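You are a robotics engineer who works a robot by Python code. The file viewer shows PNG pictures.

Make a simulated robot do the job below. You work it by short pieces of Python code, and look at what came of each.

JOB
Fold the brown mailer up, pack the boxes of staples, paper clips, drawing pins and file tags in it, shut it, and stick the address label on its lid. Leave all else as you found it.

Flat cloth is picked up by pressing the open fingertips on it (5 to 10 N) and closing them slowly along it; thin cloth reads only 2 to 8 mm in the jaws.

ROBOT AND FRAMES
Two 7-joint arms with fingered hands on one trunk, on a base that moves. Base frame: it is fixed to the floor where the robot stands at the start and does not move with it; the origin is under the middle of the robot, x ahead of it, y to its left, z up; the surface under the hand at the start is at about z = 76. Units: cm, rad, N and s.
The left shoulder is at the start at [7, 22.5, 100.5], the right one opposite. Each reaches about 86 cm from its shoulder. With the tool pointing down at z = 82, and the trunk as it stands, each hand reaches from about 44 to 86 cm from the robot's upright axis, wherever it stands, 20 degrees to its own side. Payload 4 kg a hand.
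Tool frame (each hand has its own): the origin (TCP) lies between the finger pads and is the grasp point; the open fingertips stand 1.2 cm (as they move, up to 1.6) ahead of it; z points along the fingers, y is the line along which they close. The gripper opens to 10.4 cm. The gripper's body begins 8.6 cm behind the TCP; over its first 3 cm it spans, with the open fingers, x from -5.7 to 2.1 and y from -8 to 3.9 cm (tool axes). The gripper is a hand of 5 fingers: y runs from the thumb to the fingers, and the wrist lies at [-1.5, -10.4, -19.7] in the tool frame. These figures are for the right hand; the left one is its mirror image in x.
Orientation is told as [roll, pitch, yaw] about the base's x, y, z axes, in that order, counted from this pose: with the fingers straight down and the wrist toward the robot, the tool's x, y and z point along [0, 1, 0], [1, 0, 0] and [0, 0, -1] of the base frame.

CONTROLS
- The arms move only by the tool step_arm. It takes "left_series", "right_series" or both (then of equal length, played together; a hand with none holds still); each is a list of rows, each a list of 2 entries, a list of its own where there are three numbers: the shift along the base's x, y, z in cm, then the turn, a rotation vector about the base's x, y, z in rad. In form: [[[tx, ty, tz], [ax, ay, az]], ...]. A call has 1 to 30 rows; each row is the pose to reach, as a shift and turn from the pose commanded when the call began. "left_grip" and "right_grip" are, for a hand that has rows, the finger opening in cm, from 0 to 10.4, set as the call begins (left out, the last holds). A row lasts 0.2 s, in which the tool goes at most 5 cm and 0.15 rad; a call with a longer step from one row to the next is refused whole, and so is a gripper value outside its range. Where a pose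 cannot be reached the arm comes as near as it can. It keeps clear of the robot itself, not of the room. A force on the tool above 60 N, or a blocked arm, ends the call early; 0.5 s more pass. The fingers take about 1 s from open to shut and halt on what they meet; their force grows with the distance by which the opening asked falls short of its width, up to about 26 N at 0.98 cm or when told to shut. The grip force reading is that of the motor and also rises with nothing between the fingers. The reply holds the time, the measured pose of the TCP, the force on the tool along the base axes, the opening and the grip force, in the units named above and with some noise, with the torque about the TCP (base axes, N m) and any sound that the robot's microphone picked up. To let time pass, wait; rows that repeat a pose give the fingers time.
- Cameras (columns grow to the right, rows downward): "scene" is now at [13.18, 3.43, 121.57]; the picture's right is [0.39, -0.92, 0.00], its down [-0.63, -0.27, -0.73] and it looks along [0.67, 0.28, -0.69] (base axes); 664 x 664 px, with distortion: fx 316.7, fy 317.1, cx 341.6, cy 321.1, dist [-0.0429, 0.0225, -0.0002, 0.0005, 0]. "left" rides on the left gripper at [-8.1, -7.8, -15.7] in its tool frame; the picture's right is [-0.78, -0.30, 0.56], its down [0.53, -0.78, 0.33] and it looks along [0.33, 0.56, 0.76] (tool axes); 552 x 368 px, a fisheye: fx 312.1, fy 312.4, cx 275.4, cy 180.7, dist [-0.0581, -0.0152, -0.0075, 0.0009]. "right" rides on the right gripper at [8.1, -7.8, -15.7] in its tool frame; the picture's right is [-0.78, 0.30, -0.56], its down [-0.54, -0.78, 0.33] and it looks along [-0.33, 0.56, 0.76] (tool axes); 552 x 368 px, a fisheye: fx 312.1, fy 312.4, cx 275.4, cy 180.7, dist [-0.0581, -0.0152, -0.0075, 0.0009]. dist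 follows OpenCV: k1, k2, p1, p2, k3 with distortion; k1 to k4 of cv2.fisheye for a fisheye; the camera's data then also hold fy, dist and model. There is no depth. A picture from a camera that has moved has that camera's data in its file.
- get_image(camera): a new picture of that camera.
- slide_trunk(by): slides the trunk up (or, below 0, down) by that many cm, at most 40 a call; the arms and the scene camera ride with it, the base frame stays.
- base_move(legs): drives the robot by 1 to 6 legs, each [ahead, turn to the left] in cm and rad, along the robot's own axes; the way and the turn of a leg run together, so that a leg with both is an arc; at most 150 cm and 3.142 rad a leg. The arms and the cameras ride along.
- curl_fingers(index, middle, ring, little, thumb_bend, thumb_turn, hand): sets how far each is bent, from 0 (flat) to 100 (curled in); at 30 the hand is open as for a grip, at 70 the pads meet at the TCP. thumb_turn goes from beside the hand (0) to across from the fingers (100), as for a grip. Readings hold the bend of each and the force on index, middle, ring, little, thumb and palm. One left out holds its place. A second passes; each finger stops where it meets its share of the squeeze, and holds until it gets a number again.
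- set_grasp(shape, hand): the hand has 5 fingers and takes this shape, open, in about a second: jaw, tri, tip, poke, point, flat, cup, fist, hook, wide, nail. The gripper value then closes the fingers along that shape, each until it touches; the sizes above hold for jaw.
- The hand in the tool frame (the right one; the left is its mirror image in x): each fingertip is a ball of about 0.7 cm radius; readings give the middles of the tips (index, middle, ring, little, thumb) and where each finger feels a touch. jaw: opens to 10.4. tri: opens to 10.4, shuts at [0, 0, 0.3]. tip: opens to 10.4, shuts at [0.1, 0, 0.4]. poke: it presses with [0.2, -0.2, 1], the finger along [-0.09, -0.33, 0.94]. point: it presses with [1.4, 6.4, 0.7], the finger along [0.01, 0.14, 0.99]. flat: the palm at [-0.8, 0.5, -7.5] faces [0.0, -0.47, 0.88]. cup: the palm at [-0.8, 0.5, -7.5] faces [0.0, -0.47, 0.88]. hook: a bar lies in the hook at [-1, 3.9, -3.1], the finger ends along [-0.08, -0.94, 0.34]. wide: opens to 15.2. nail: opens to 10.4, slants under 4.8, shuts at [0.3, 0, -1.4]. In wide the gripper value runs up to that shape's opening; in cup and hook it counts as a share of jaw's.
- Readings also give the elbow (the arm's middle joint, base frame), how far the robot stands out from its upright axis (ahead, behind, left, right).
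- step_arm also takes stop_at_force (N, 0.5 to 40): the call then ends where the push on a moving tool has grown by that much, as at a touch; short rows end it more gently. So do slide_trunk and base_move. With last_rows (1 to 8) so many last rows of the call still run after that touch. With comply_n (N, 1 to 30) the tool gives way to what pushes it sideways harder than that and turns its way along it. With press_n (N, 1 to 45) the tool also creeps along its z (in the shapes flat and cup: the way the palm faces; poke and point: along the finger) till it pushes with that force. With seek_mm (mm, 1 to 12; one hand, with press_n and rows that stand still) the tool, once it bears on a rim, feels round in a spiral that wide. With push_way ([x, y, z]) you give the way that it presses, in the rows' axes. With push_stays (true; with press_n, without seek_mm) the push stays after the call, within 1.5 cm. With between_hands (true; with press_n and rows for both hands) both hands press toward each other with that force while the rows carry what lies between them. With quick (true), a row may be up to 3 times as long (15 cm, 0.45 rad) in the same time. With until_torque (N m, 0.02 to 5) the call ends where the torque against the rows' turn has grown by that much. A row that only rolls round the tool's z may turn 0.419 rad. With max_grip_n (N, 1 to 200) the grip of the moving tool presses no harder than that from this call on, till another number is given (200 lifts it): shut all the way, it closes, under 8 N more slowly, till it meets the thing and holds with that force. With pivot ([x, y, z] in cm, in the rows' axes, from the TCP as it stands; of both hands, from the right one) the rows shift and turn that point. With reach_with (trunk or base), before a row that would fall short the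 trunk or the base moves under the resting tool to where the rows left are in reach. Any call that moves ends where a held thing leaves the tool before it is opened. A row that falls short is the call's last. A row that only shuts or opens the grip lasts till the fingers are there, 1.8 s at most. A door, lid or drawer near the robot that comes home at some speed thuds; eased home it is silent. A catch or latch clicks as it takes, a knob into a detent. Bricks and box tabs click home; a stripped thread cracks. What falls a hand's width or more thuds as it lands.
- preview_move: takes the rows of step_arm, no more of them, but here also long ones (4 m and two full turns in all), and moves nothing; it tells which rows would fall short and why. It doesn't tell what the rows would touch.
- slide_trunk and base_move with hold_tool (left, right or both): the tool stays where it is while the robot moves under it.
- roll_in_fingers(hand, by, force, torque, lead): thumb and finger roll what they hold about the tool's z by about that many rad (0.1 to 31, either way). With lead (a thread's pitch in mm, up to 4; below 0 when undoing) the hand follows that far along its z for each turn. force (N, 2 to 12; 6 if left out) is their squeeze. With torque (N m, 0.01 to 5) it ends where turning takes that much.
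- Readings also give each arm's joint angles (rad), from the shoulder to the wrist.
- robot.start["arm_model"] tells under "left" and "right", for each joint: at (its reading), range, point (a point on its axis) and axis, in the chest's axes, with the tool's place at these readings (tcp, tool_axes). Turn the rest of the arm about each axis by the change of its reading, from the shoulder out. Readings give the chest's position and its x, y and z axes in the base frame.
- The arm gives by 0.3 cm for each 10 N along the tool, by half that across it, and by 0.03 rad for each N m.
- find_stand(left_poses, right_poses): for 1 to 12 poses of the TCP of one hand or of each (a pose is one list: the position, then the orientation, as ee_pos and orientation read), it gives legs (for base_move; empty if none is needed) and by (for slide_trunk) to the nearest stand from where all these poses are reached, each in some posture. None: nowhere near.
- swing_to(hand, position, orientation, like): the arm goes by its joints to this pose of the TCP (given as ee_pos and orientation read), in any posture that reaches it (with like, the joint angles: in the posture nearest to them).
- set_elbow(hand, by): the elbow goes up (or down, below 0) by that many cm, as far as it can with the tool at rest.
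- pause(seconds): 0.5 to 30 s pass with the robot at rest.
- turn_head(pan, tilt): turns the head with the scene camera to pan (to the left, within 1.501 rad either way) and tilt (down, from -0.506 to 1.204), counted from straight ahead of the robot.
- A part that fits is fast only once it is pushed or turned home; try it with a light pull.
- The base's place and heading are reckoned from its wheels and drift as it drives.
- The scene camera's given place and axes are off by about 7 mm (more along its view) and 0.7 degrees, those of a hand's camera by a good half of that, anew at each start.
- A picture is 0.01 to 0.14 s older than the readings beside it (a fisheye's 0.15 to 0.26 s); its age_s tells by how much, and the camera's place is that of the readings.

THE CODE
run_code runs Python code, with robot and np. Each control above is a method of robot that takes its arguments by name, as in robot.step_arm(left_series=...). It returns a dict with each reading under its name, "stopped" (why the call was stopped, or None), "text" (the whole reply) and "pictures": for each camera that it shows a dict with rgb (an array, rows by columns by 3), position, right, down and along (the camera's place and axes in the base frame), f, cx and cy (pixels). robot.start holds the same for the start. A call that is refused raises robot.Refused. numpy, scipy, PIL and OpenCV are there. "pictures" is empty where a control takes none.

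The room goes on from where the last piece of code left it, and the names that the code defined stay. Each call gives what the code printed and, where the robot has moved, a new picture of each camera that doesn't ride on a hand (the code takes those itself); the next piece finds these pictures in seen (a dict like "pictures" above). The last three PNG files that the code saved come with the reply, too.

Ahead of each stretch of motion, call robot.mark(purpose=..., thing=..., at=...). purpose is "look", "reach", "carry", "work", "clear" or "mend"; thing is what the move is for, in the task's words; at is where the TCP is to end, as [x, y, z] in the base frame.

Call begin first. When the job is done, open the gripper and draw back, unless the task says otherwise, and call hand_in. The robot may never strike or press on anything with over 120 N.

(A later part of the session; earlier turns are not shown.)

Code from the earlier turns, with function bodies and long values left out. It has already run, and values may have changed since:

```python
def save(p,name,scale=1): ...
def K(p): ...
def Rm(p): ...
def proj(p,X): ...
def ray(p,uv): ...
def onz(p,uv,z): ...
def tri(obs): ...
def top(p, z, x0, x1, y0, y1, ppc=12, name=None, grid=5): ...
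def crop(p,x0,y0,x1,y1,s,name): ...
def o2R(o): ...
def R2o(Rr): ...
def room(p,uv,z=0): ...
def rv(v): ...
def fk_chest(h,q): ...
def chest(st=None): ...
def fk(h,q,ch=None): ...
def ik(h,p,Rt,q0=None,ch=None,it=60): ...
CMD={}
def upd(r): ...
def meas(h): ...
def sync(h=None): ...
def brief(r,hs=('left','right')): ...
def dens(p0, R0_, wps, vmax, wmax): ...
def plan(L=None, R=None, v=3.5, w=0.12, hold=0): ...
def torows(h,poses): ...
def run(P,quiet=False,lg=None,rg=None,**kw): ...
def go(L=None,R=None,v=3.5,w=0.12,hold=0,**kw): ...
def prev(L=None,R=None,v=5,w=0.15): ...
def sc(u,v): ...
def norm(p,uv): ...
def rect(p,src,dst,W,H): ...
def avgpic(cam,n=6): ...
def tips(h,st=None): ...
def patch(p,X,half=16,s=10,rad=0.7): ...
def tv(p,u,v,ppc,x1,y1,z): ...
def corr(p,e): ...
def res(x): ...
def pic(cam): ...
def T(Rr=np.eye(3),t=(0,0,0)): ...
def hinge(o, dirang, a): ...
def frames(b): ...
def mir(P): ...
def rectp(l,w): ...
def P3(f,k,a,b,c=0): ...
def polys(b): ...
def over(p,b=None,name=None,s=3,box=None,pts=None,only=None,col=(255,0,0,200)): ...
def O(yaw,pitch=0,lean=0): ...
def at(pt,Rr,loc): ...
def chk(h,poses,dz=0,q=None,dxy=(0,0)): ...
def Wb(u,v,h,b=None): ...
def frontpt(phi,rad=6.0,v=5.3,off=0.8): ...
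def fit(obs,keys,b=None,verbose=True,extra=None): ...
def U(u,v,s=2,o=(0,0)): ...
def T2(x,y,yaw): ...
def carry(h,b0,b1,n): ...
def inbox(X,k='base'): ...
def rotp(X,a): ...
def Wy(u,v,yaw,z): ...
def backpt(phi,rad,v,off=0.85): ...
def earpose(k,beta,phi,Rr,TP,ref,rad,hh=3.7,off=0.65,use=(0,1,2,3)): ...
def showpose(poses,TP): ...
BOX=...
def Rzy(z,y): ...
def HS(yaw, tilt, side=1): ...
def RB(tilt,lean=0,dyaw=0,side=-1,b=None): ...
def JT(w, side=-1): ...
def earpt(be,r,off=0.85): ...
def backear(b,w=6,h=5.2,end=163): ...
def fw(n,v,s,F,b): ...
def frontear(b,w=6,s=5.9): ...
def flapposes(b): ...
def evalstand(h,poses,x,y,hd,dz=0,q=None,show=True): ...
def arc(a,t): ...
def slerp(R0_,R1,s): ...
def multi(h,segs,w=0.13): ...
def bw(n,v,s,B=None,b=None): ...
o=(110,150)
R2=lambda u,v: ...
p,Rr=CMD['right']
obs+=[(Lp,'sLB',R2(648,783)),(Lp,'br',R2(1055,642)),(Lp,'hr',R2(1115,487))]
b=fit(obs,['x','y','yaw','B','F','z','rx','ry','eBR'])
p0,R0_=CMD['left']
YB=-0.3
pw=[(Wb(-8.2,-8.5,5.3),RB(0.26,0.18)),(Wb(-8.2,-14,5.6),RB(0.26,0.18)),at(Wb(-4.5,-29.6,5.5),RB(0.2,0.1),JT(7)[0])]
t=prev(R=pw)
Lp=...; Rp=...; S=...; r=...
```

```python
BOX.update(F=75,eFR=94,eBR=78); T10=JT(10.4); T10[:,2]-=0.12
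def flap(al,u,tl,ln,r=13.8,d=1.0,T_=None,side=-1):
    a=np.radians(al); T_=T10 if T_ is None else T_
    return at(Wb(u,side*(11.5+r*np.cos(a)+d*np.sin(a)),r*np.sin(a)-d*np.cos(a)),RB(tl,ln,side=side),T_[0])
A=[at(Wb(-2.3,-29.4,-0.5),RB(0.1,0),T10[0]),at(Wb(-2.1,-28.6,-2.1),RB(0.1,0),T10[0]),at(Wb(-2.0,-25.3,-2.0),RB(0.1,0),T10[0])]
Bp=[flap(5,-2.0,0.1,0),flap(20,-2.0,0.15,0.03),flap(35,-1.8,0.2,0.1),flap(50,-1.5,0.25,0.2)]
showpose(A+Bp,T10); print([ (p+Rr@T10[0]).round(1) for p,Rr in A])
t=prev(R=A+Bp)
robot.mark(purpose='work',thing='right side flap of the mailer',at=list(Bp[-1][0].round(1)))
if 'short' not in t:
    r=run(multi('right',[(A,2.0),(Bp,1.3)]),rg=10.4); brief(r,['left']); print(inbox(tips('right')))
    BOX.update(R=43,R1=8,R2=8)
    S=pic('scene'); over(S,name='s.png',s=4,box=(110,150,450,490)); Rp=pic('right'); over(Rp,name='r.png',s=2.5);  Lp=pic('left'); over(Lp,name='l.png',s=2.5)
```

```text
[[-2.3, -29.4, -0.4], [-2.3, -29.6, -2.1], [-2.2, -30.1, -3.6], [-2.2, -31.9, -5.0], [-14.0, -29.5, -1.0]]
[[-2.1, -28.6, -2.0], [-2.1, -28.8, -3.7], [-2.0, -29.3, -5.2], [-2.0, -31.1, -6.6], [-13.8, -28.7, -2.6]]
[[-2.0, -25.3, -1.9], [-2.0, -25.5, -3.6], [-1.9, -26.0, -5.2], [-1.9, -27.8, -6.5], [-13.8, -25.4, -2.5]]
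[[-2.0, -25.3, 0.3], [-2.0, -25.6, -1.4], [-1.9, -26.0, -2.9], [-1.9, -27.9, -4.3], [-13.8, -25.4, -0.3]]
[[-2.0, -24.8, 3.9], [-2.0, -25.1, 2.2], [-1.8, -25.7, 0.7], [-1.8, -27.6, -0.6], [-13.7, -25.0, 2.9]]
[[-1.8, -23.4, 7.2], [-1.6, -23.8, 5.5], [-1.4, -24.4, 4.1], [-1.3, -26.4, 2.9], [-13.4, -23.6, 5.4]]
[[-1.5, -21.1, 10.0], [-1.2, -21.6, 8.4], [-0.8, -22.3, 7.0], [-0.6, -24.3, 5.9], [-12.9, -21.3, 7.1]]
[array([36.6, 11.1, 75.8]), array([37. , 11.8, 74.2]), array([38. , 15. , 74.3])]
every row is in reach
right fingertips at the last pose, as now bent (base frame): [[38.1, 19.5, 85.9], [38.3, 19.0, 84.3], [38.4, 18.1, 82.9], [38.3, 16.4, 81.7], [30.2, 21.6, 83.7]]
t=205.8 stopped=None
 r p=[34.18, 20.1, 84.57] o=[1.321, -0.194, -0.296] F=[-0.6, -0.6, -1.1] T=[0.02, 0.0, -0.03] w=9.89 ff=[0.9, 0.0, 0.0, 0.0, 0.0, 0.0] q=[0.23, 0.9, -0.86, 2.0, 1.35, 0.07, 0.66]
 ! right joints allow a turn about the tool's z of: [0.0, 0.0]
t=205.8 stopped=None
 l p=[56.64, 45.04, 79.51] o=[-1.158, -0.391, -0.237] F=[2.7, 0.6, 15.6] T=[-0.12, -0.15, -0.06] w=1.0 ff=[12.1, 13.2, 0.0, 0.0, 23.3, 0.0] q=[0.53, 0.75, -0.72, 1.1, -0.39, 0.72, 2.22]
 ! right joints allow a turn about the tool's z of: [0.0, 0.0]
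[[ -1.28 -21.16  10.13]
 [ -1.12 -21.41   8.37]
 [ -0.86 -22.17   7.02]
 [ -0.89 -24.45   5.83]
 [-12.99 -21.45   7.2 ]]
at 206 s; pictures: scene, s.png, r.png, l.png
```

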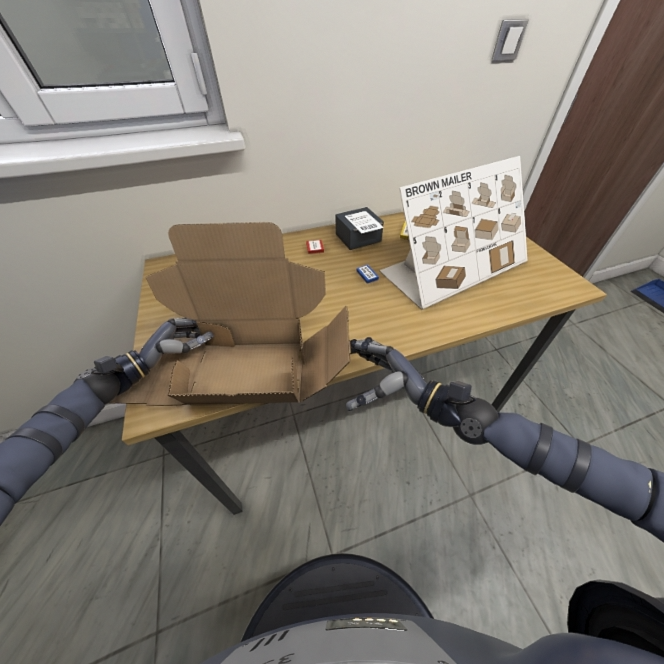

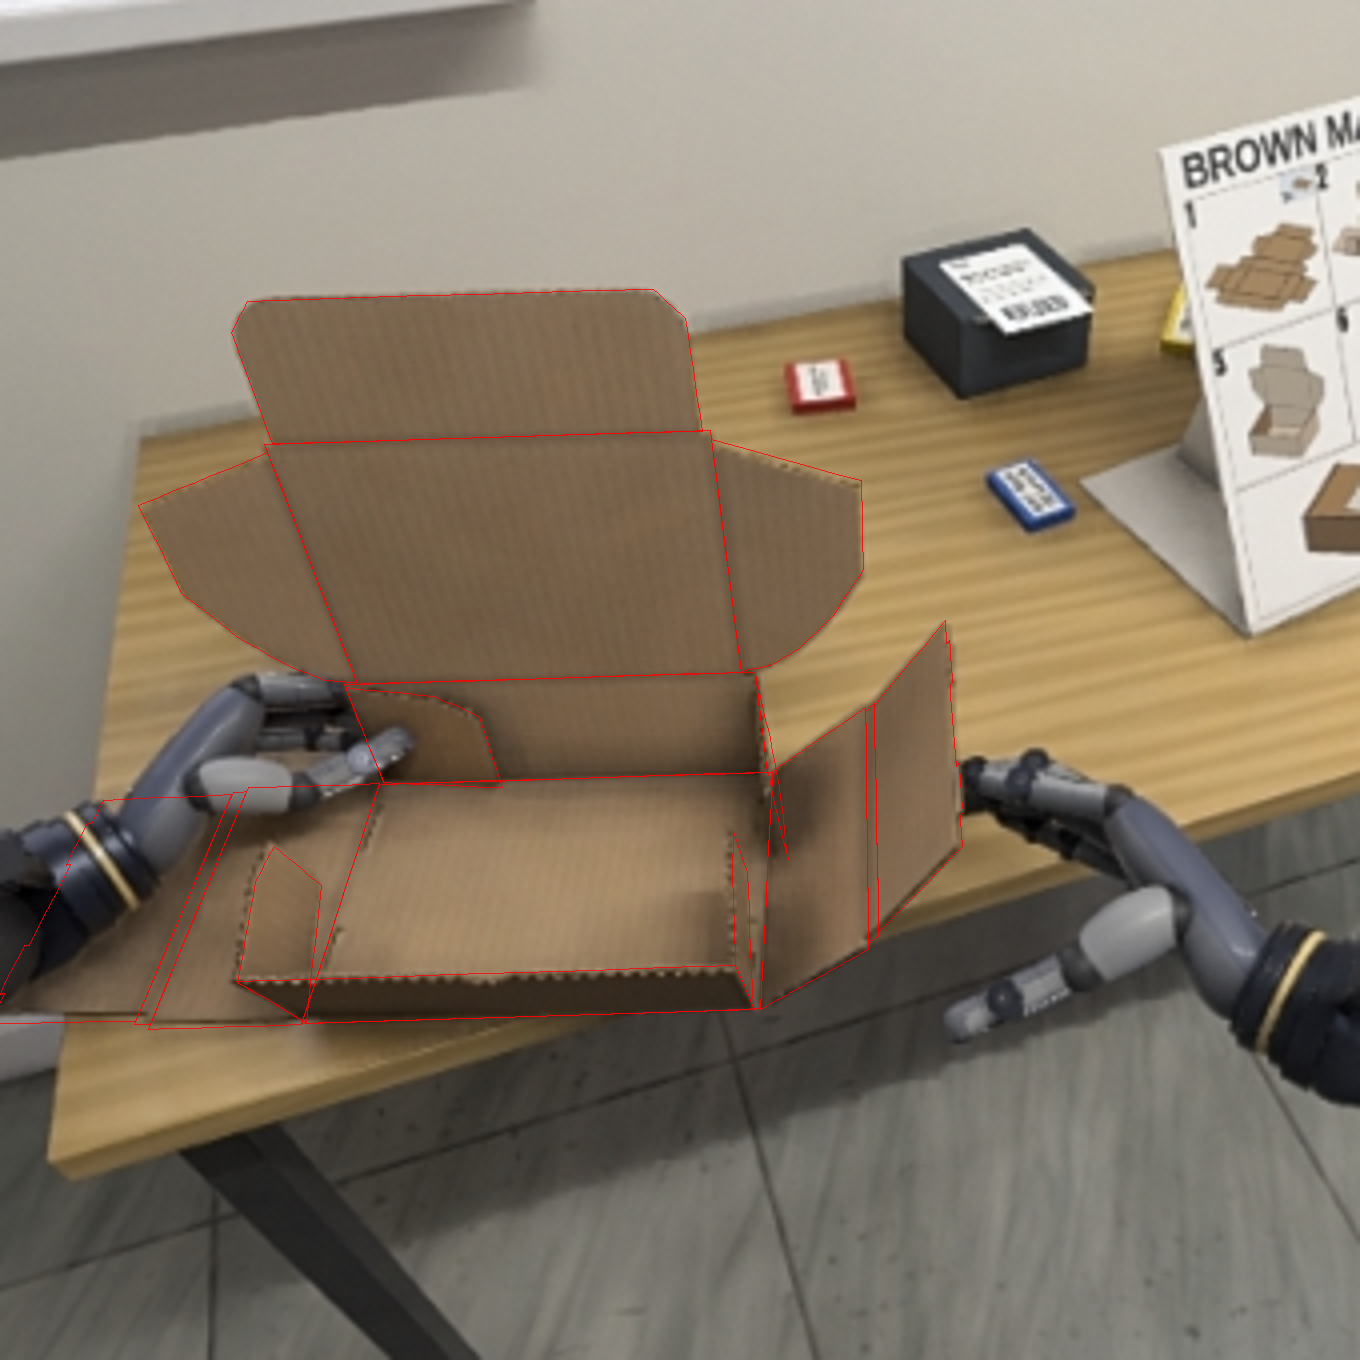

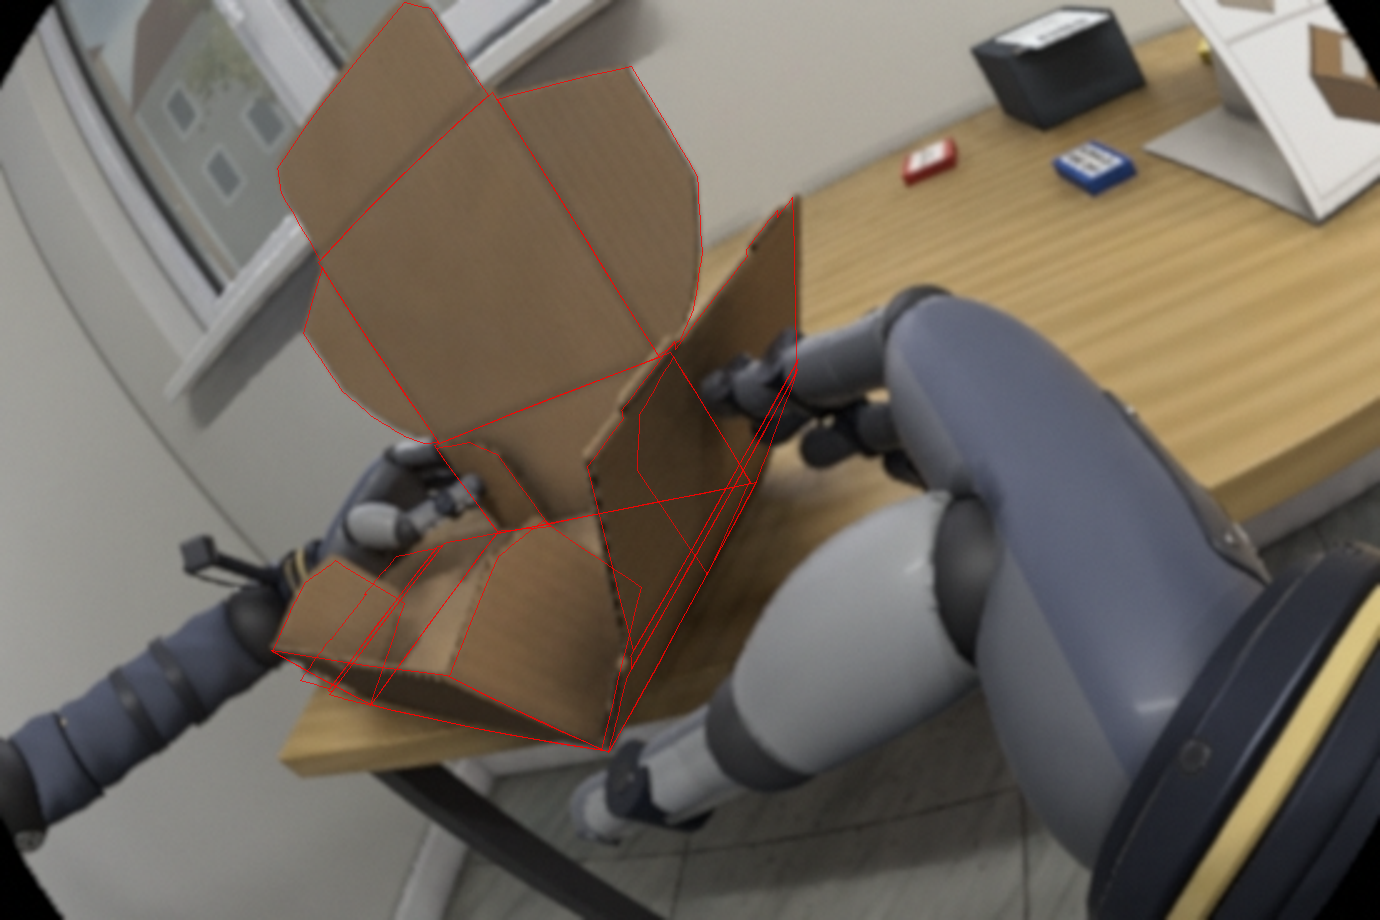

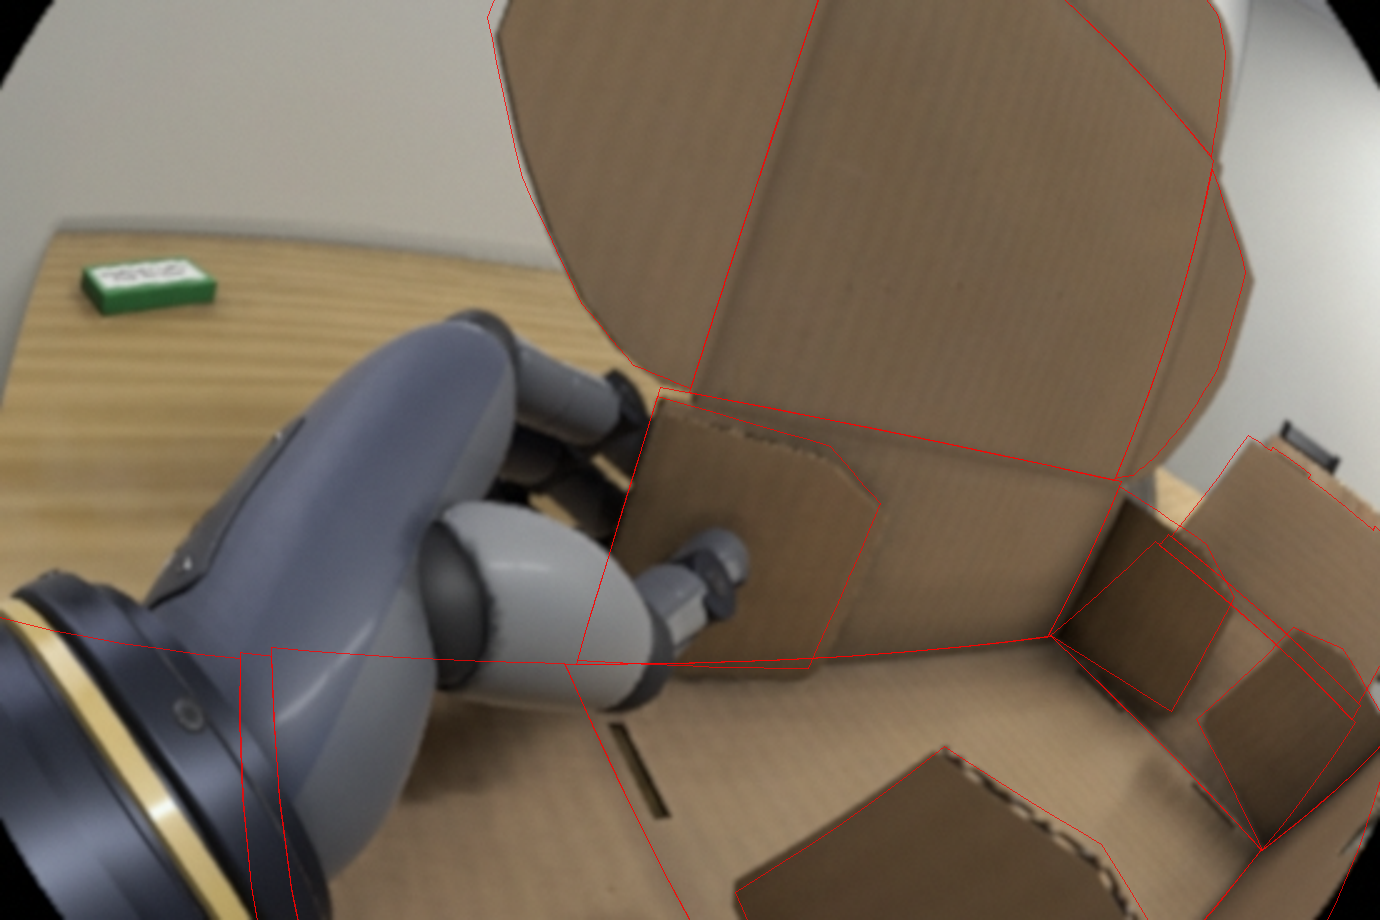

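```python
def roll(ga,u,tl,ln,r=5.8,T_=None,side=-1,dyaw=0,d=1.0):
    a=np.radians(ga); T_=T10 if T_ is None else T_
    return at(Wb(u,side*(11.5-r*np.sin(a)+d*np.cos(a)),7.7+r*np.cos(a)+d*np.sin(a)),RB(tl,ln,dyaw,side=side),T_[0])
Cp=[flap(65,-1.4,0.28,0.3),flap(80,-1.3,0.32,0.38),flap(95,-1.3,0.38,0.45),roll(30,-1.3,0.55,0.52,6.0),roll(42,-1.3,0.73,0.55)]
showpose(Cp,T10); t=prev(R=Cp)
robot.mark(purpose='work',thing='right side wall of the mailer',at=list(Cp[-1][0].round(1)))
if 'short' not in t:
    r=go(R=Cp,v=1.1,w=0.08); brief(r,['left']); print(inbox(tips('right')))
    BOX.update(R=90,R1=27,R2=17,eBR=90)
    S=pic('scene'); over(S,name='s.png',s=4,box=(110,150,450,490)); Rp=pic('right'); over(Rp,name='r.png',s=2.5);  Lp=pic('left'); over(Lp,name='l.png',s=2.5)
```

```text
[[-1.4, -18.2, 12.2], [-0.9, -18.8, 10.6], [-0.4, -19.5, 9.3], [-0.1, -21.6, 8.3], [-12.5, -18.4, 8.2]]
[[-1.3, -14.9, 13.5], [-0.7, -15.5, 12.0], [-0.1, -16.3, 10.8], [0.3, -18.4, 9.9], [-12.0, -15.1, 8.6]]
[[-1.3, -11.3, 13.9], [-0.6, -12.0, 12.5], [0.1, -12.9, 11.3], [0.4, -15.0, 10.6], [-11.6, -11.6, 8.3]]
[[-1.3, -9.4, 13.5], [-0.6, -10.3, 12.2], [0.1, -11.4, 11.3], [0.3, -13.6, 10.9], [-11.3, -9.7, 7.2]]
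[[-1.3, -8.4, 12.8], [-0.6, -9.6, 11.7], [-0.1, -10.8, 11.0], [-0.0, -13.1, 10.9], [-11.1, -8.8, 6.3]]
every row is in reach
right fingertips at the last pose, as now bent (base frame): [[43.7, 31.0, 89.3], [44.0, 29.8, 87.9], [44.0, 28.4, 87.1], [43.1, 26.1, 87.1], [33.9, 33.5, 82.6]]
t=209.9 stopped=None
 r p=[38.74, 31.66, 85.74] o=[0.845, -0.554, -0.303] F=[0.2, -1.5, 2.4] T=[0.04, -0.11, -0.08] w=9.78 ff=[2.0, 0.5, 0.0, 0.1, 0.0, 0.1] q=[-0.09, -0.01, -0.48, 2.08, 0.17, -0.58, 0.5]
 ! right joints allow a turn about the tool's z of: [0.0, -4.014]
t=209.9 stopped=None
 l p=[56.62, 45.05, 79.5] o=[-1.158, -0.391, -0.237] F=[3.6, 0.7, 15.8] T=[-0.1, -0.07, -0.05] w=1.0 ff=[12.3, 13.1, 0.0, 0.1, 24.2, 0.1] q=[0.53, 0.75, -0.72, 1.1, -0.39, 0.72, 2.22]
 ! right joints allow a turn about the tool's z of: [0.0, -4.014]
[[ -1.33  -8.59  12.93]
 [ -0.59  -9.69  11.81]
 [ -0.1  -10.92  11.  ]
 [ -0.35 -13.47  10.87]
 [-11.19  -9.05   6.38]]
at 210 s; pictures: scene, s.png, r.png, l.png
```

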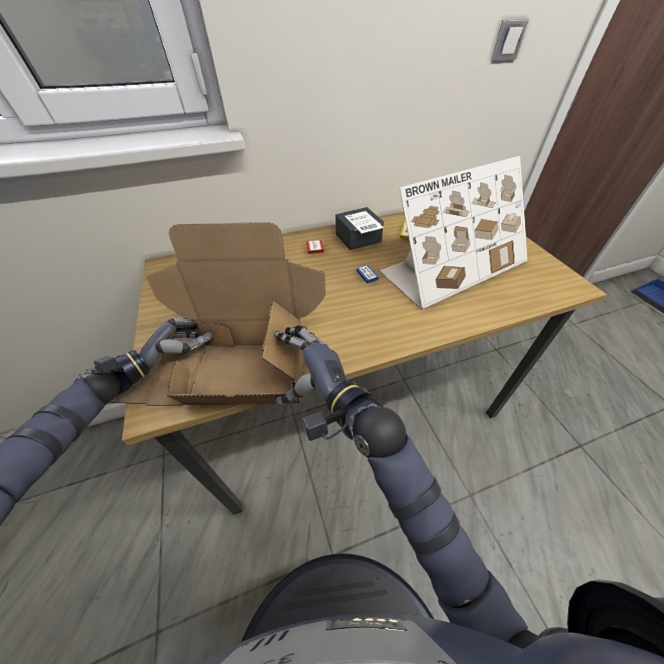

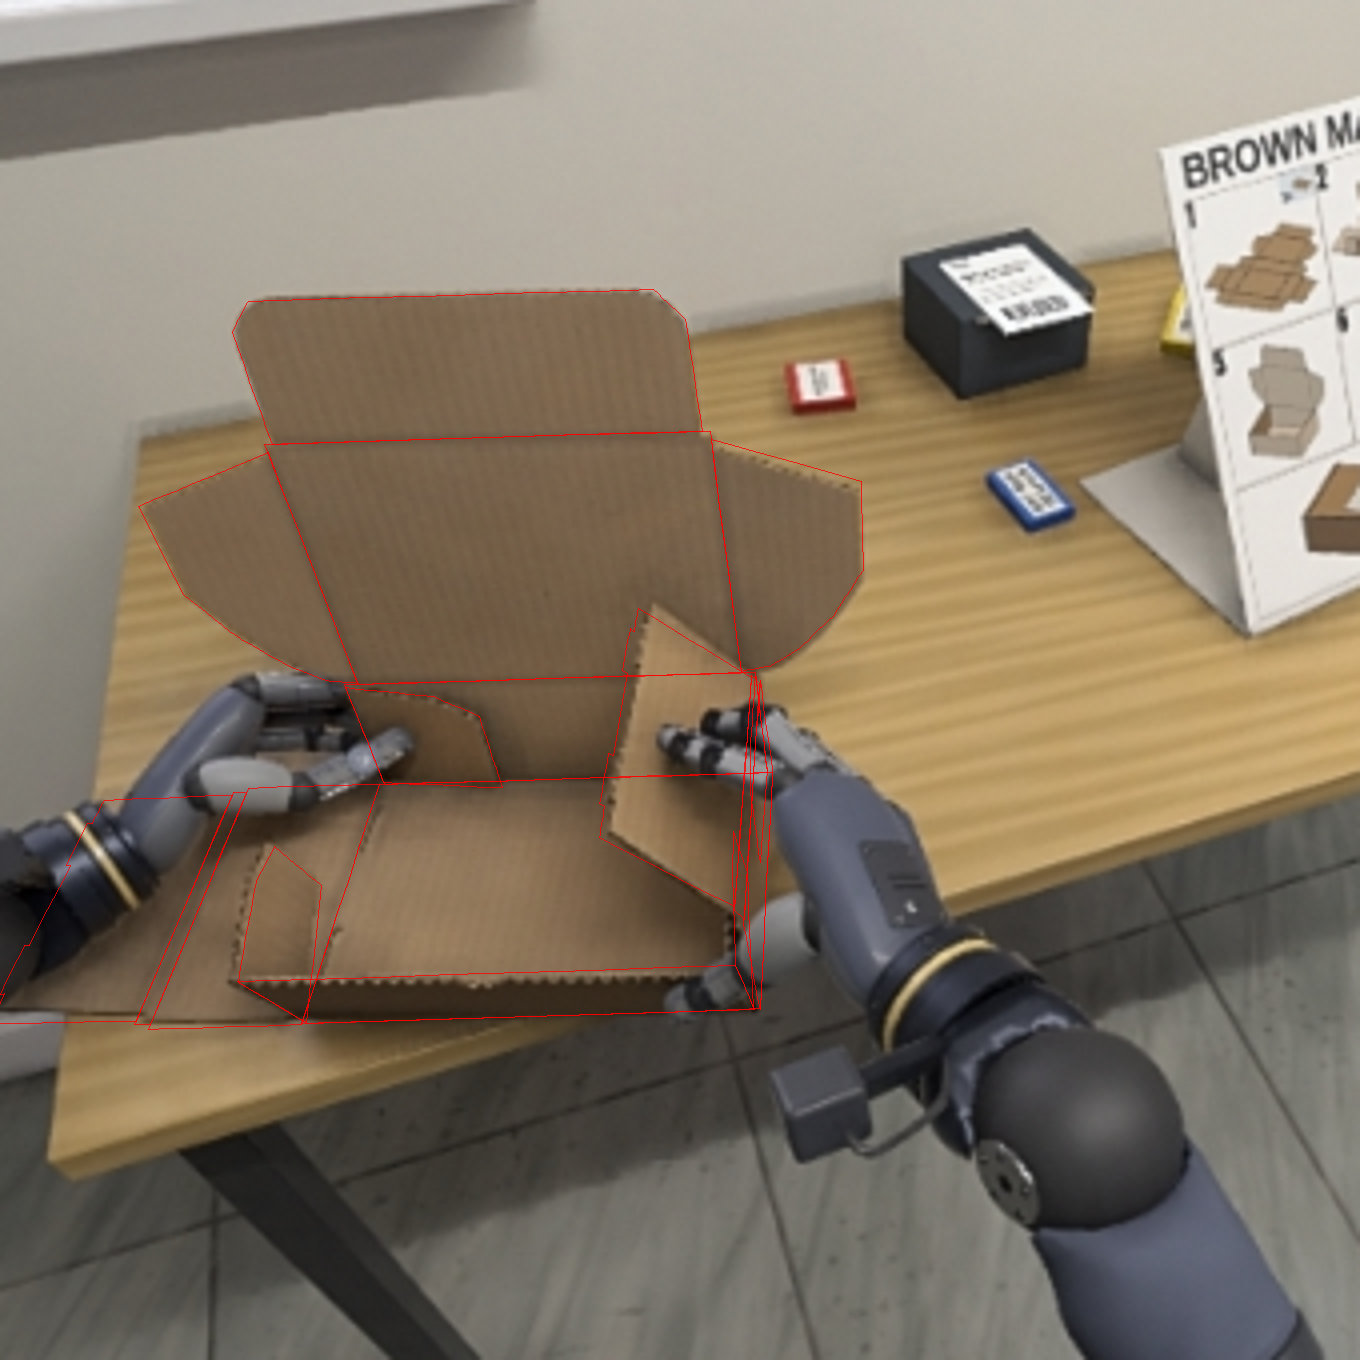

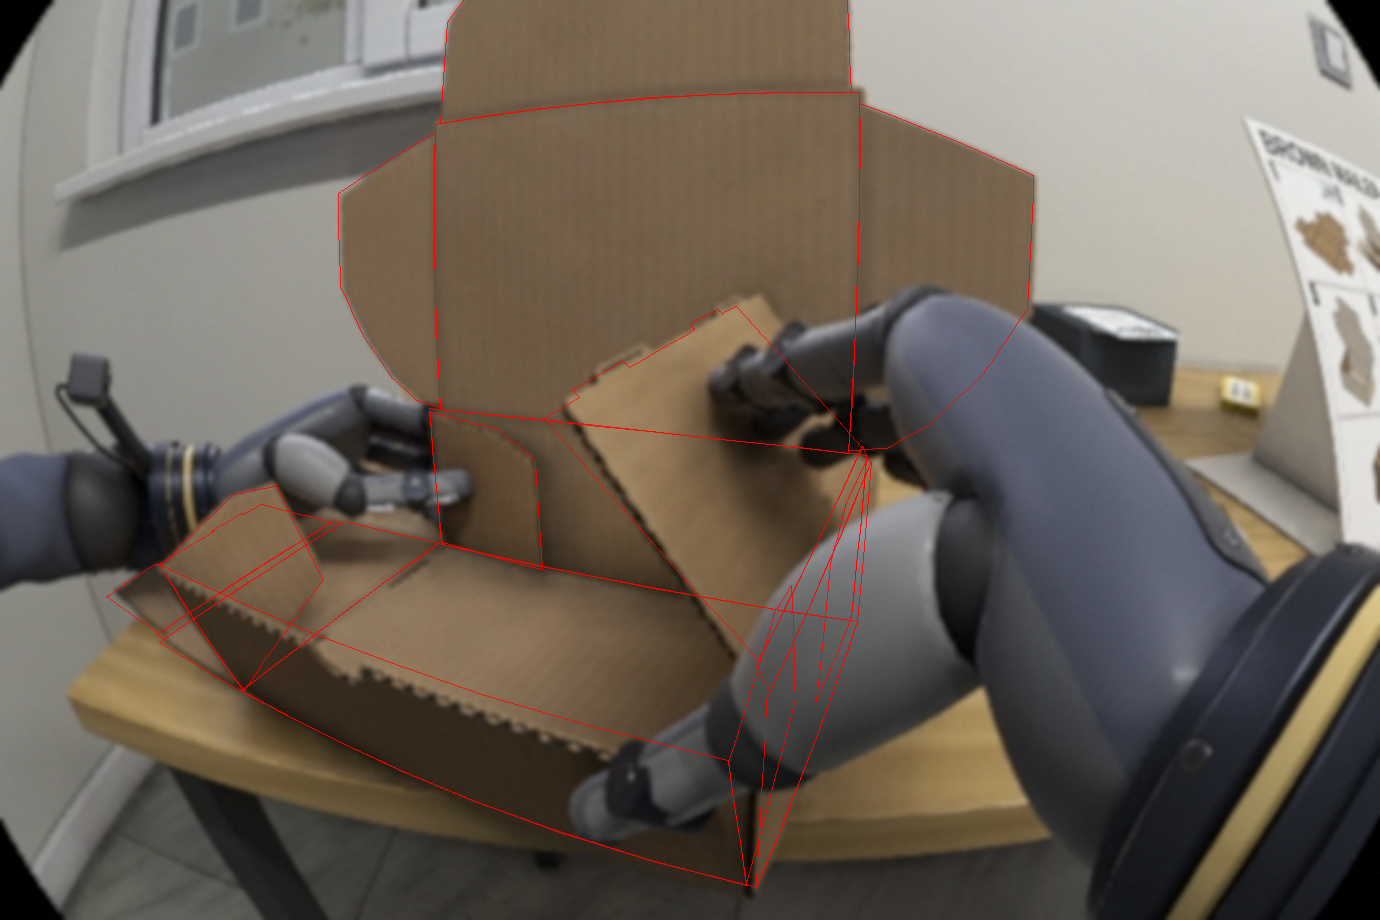

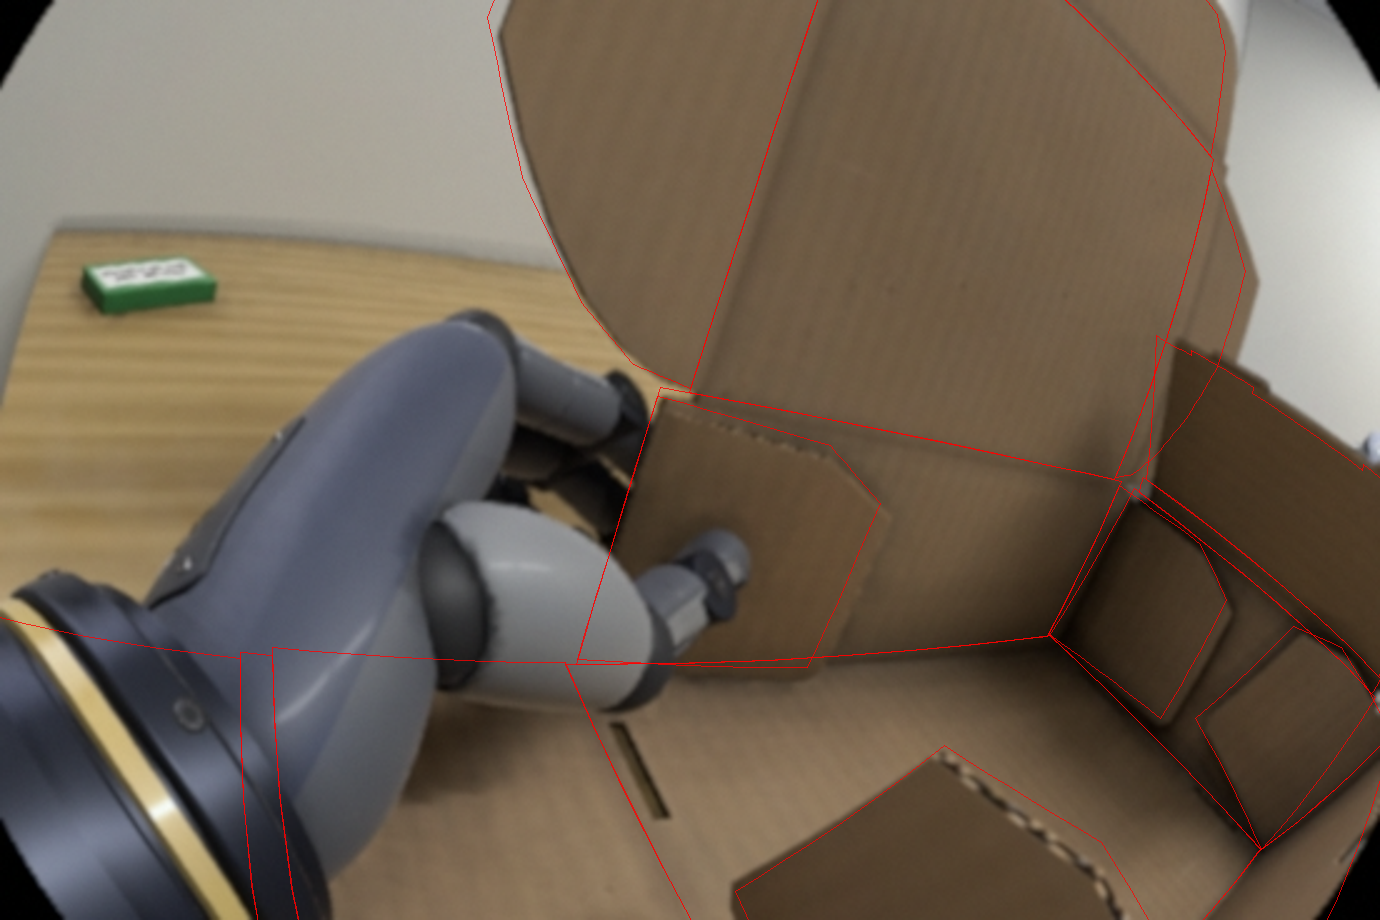

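```python
T8_=JT(7.8)
Dp=[roll(50,-1.3,0.87,0.55,5.8,T8_),roll(62,-1.3,1.08,0.55,5.8,T8_),roll(80,-1.3,1.38,0.53,5.9,T8_),roll(98,-1.3,1.62,0.5,6.0,T8_)]
showpose(Dp,T8_); t=prev(R=Dp)
robot.mark(purpose='work',thing='right inner panel and front wall of the mailer',at=list(Dp[-1][0].round(1)))
if 'short' not in t:
    r=run(multi('right',[(Dp[:1],0.35),(Dp[1:2],0.5)],w=0.05),rg=7.8); brief(r,['left']); print(inbox(tips('right')))
    BOX.update(R=90,R1=47,R2=17,F=87)
    S=pic('scene'); over(S,name='s.png',s=4,box=(110,150,450,490)); Rp=pic('right'); over(Rp,name='r.png',s=2.5);  Lp=pic('left'); over(Lp,name='l.png',s=2.5)
```

```text
[[-1.3, -7.7, 12.3], [-0.7, -9.1, 11.4], [-0.2, -10.5, 10.8], [-0.4, -12.7, 11.0], [-8.9, -8.2, 7.2]]
[[-1.3, -6.8, 11.4], [-0.9, -8.4, 10.8], [-0.6, -9.9, 10.4], [-1.0, -12.1, 11.0], [-9.0, -7.4, 6.4]]
[[-1.3, -5.9, 9.8], [-1.2, -7.6, 9.6], [-1.1, -9.2, 9.6], [-1.8, -11.0, 10.8], [-9.2, -6.5, 5.1]]
[[-1.3, -5.4, 8.0], [-1.4, -7.2, 8.1], [-1.5, -8.7, 8.5], [-2.3, -10.2, 10.0], [-9.4, -6.0, 3.6]]
every row is in reach
right fingertips at the last pose, as now bent (base frame): [[45.5, 33.6, 85.0], [45.0, 32.0, 85.1], [44.3, 30.5, 85.4], [42.8, 29.4, 87.0], [35.2, 36.1, 79.5]]
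t=212.2 stopped=None
 r p=[39.84, 32.81, 85.6] o=[0.486, -0.554, -0.3] F=[-3.1, -1.8, 3.7] T=[-0.02, -0.02, -0.01] w=4.36 ff=[0.3, 2.4, 0.1, 0.0, 2.5, 0.0] q=[-0.0, -0.1, -0.67, 2.07, -0.45, -0.89, 0.75]
 ! right joints allow a turn about the tool's z of: [0.0, -3.665]
t=212.2 stopped=None
 l p=[56.58, 45.14, 79.48] o=[-1.156, -0.392, -0.239] F=[1.0, 2.5, 15.1] T=[-0.14, -0.21, 0.05] w=1.12 ff=[12.5, 11.3, 0.1, 0.0, 23.4, 0.1] q=[0.53, 0.75, -0.72, 1.1, -0.39, 0.73, 2.22]
 ! right joints allow a turn about the tool's z of: [0.0, -3.665]
[[ -2.95  -6.98  10.83]
 [ -2.11  -8.61  10.37]
 [ -2.67 -10.12   9.67]
 [ -2.59 -12.04  10.06]
 [ -7.65  -7.65   7.67]]
at 212 s; pictures: scene, s.png, r.png, l.png
```

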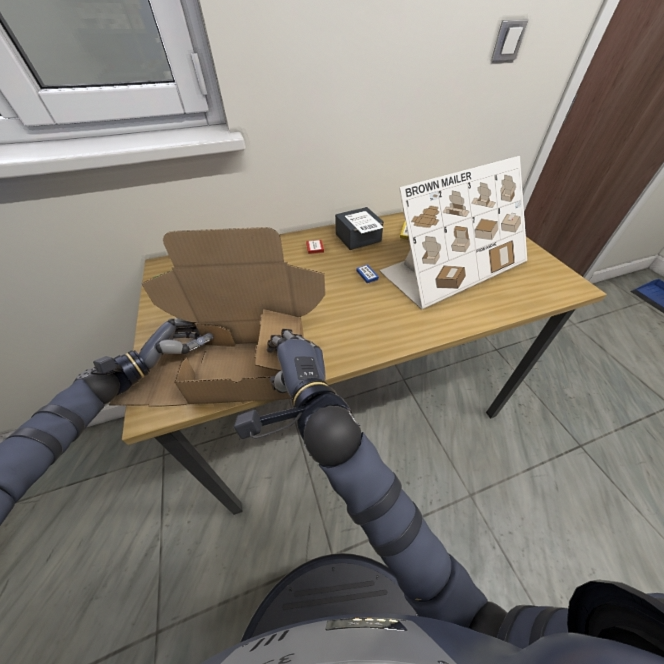

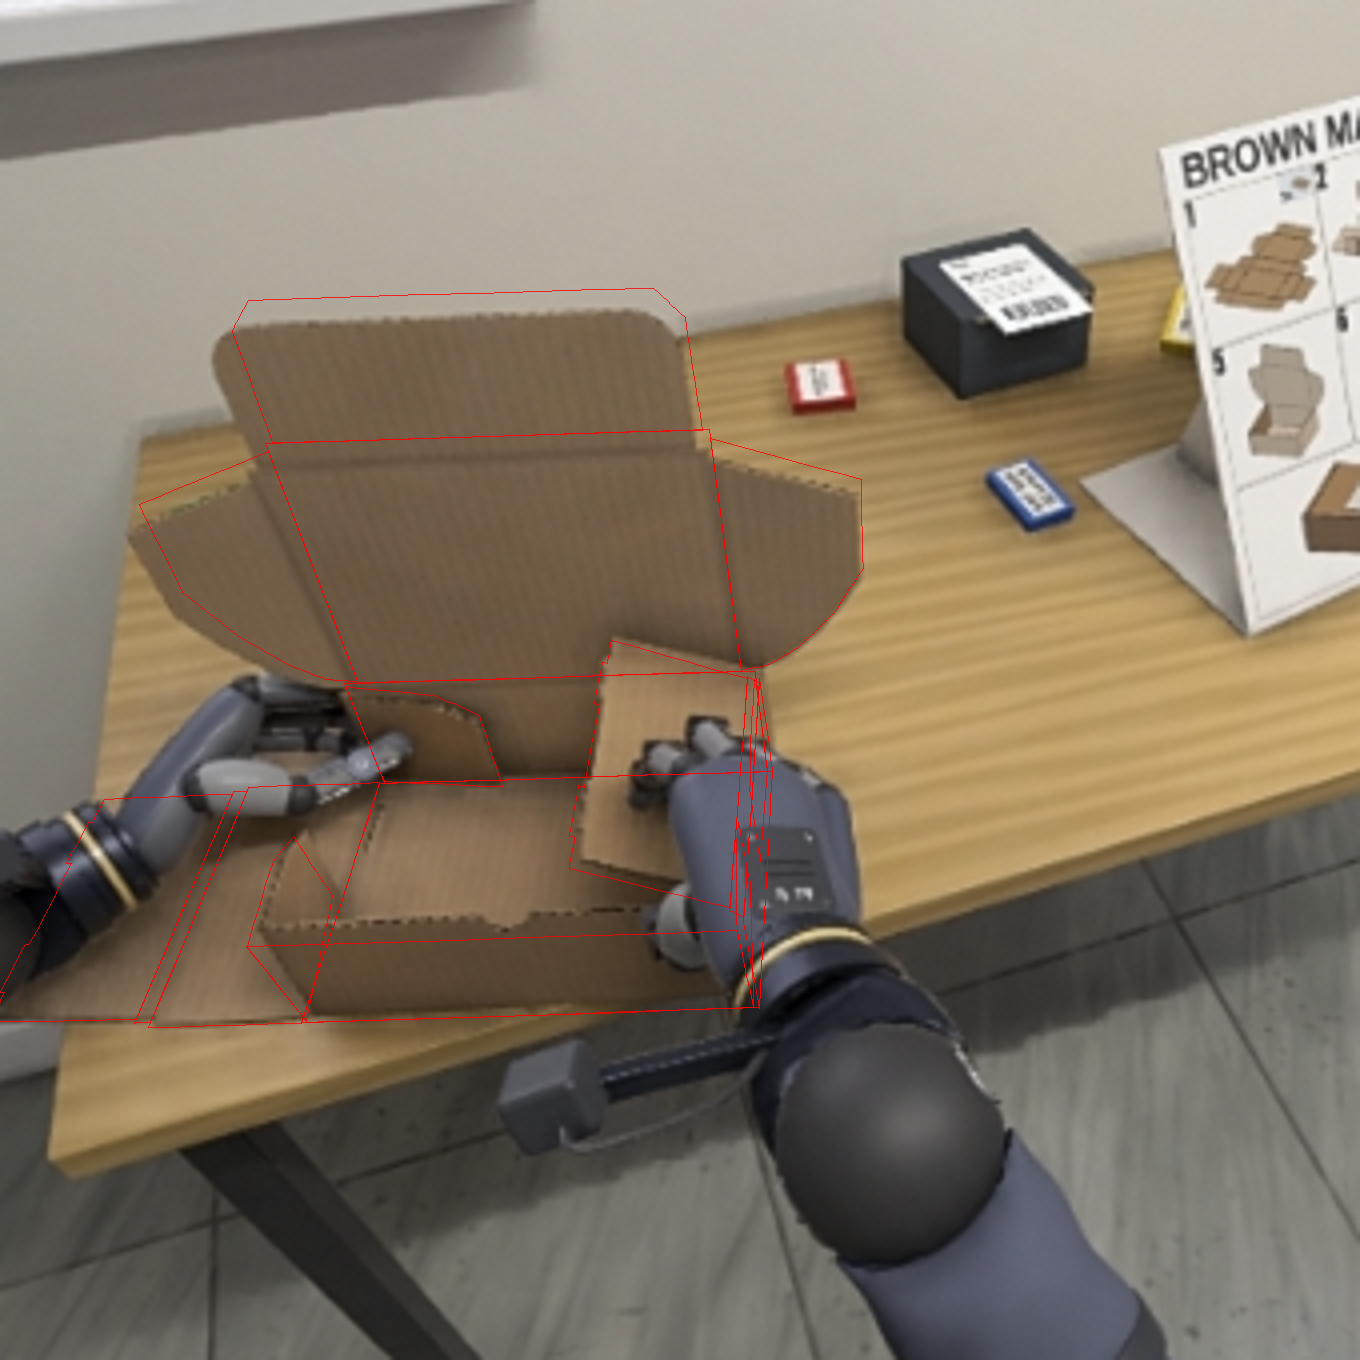

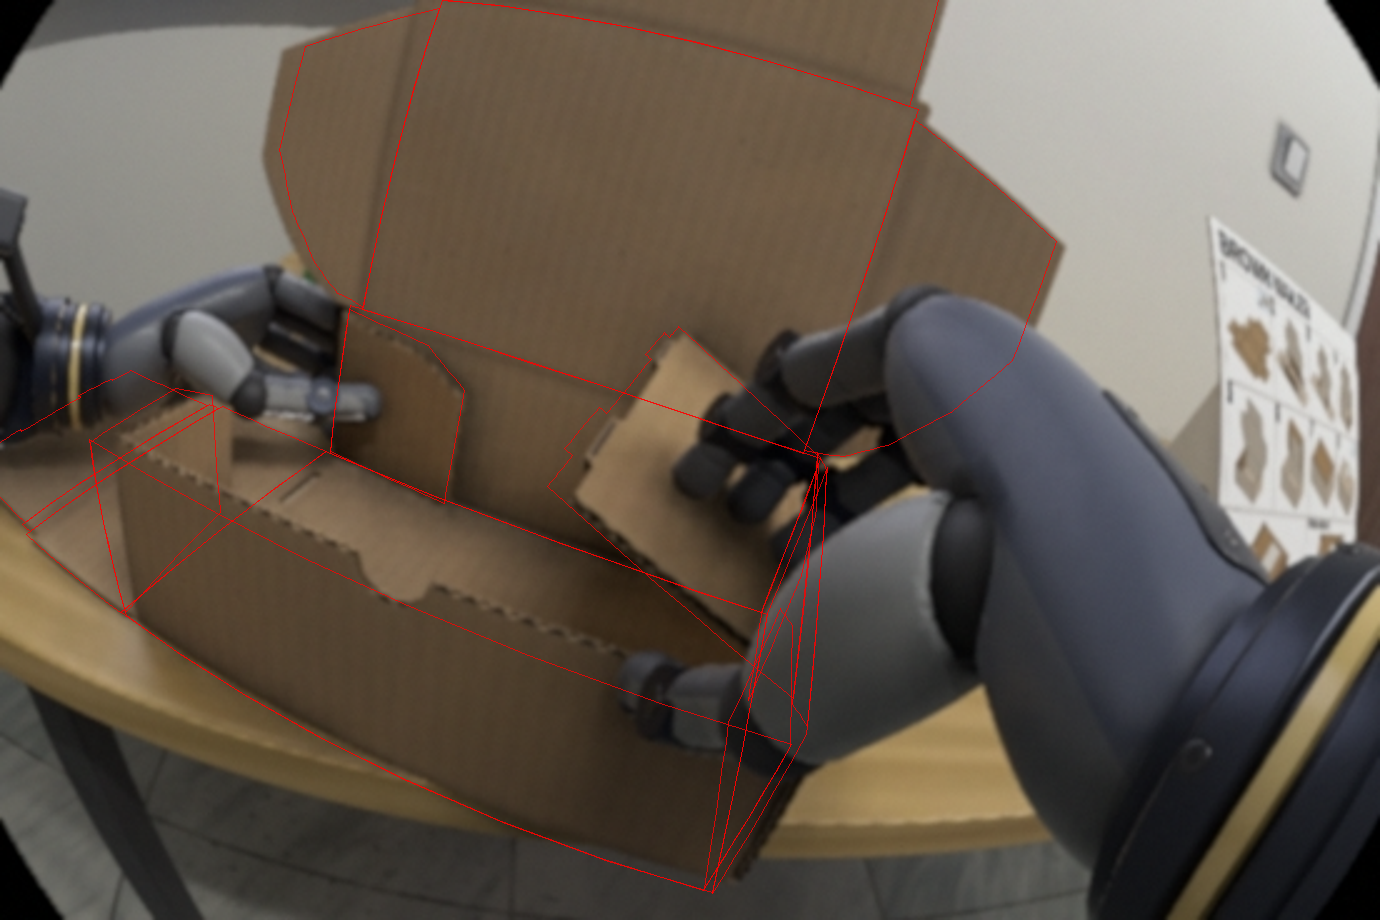

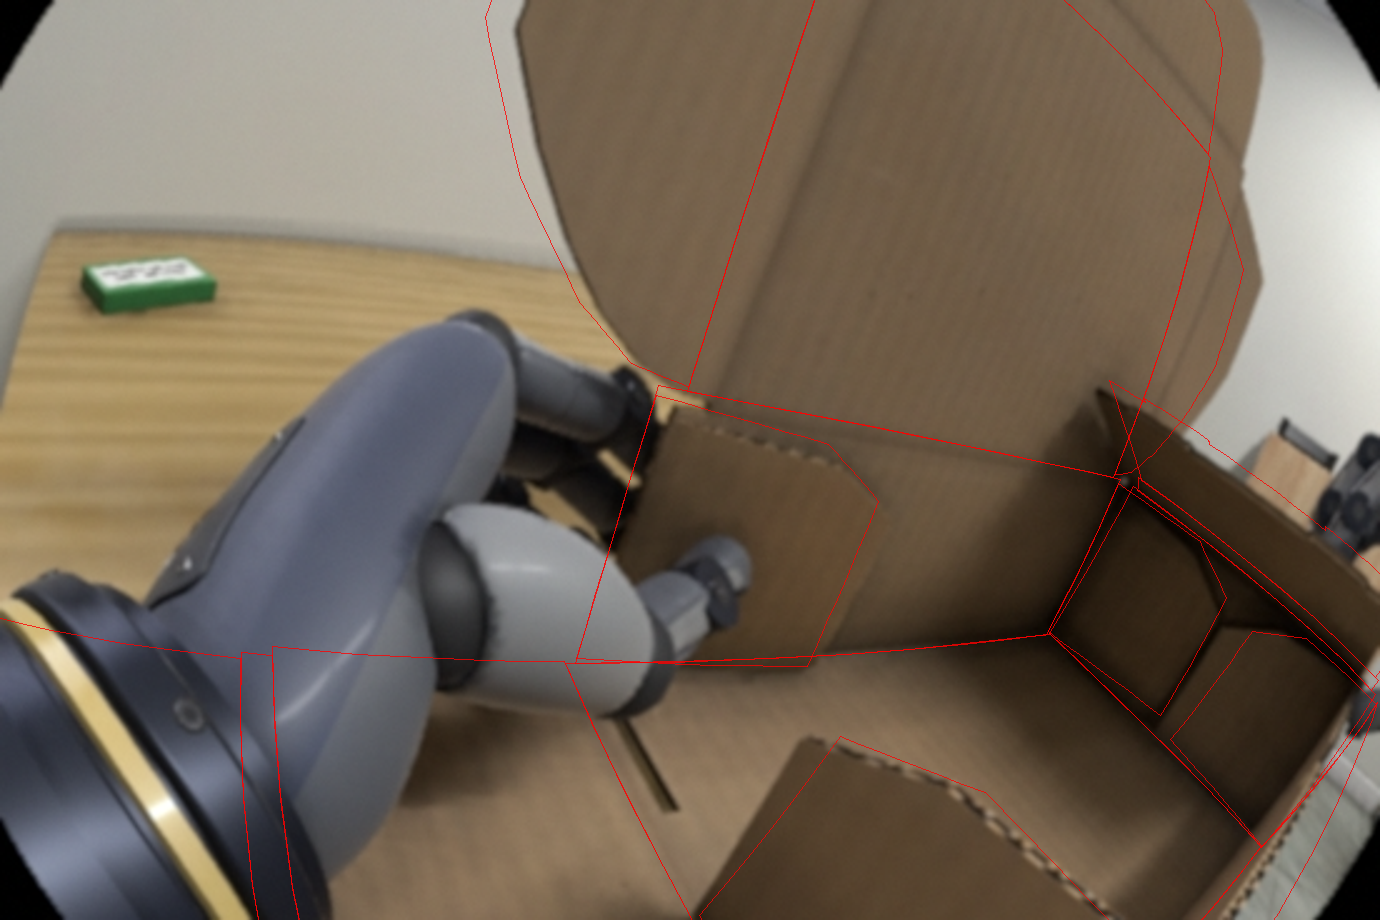

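```python
S=pic('scene'); over(S,name='s.png',s=4,box=(110,150,450,490)); Rp=pic('right'); over(Rp,name='r.png',s=2.5)
```

```text
at 212 s; pictures: s.png, r.png
```

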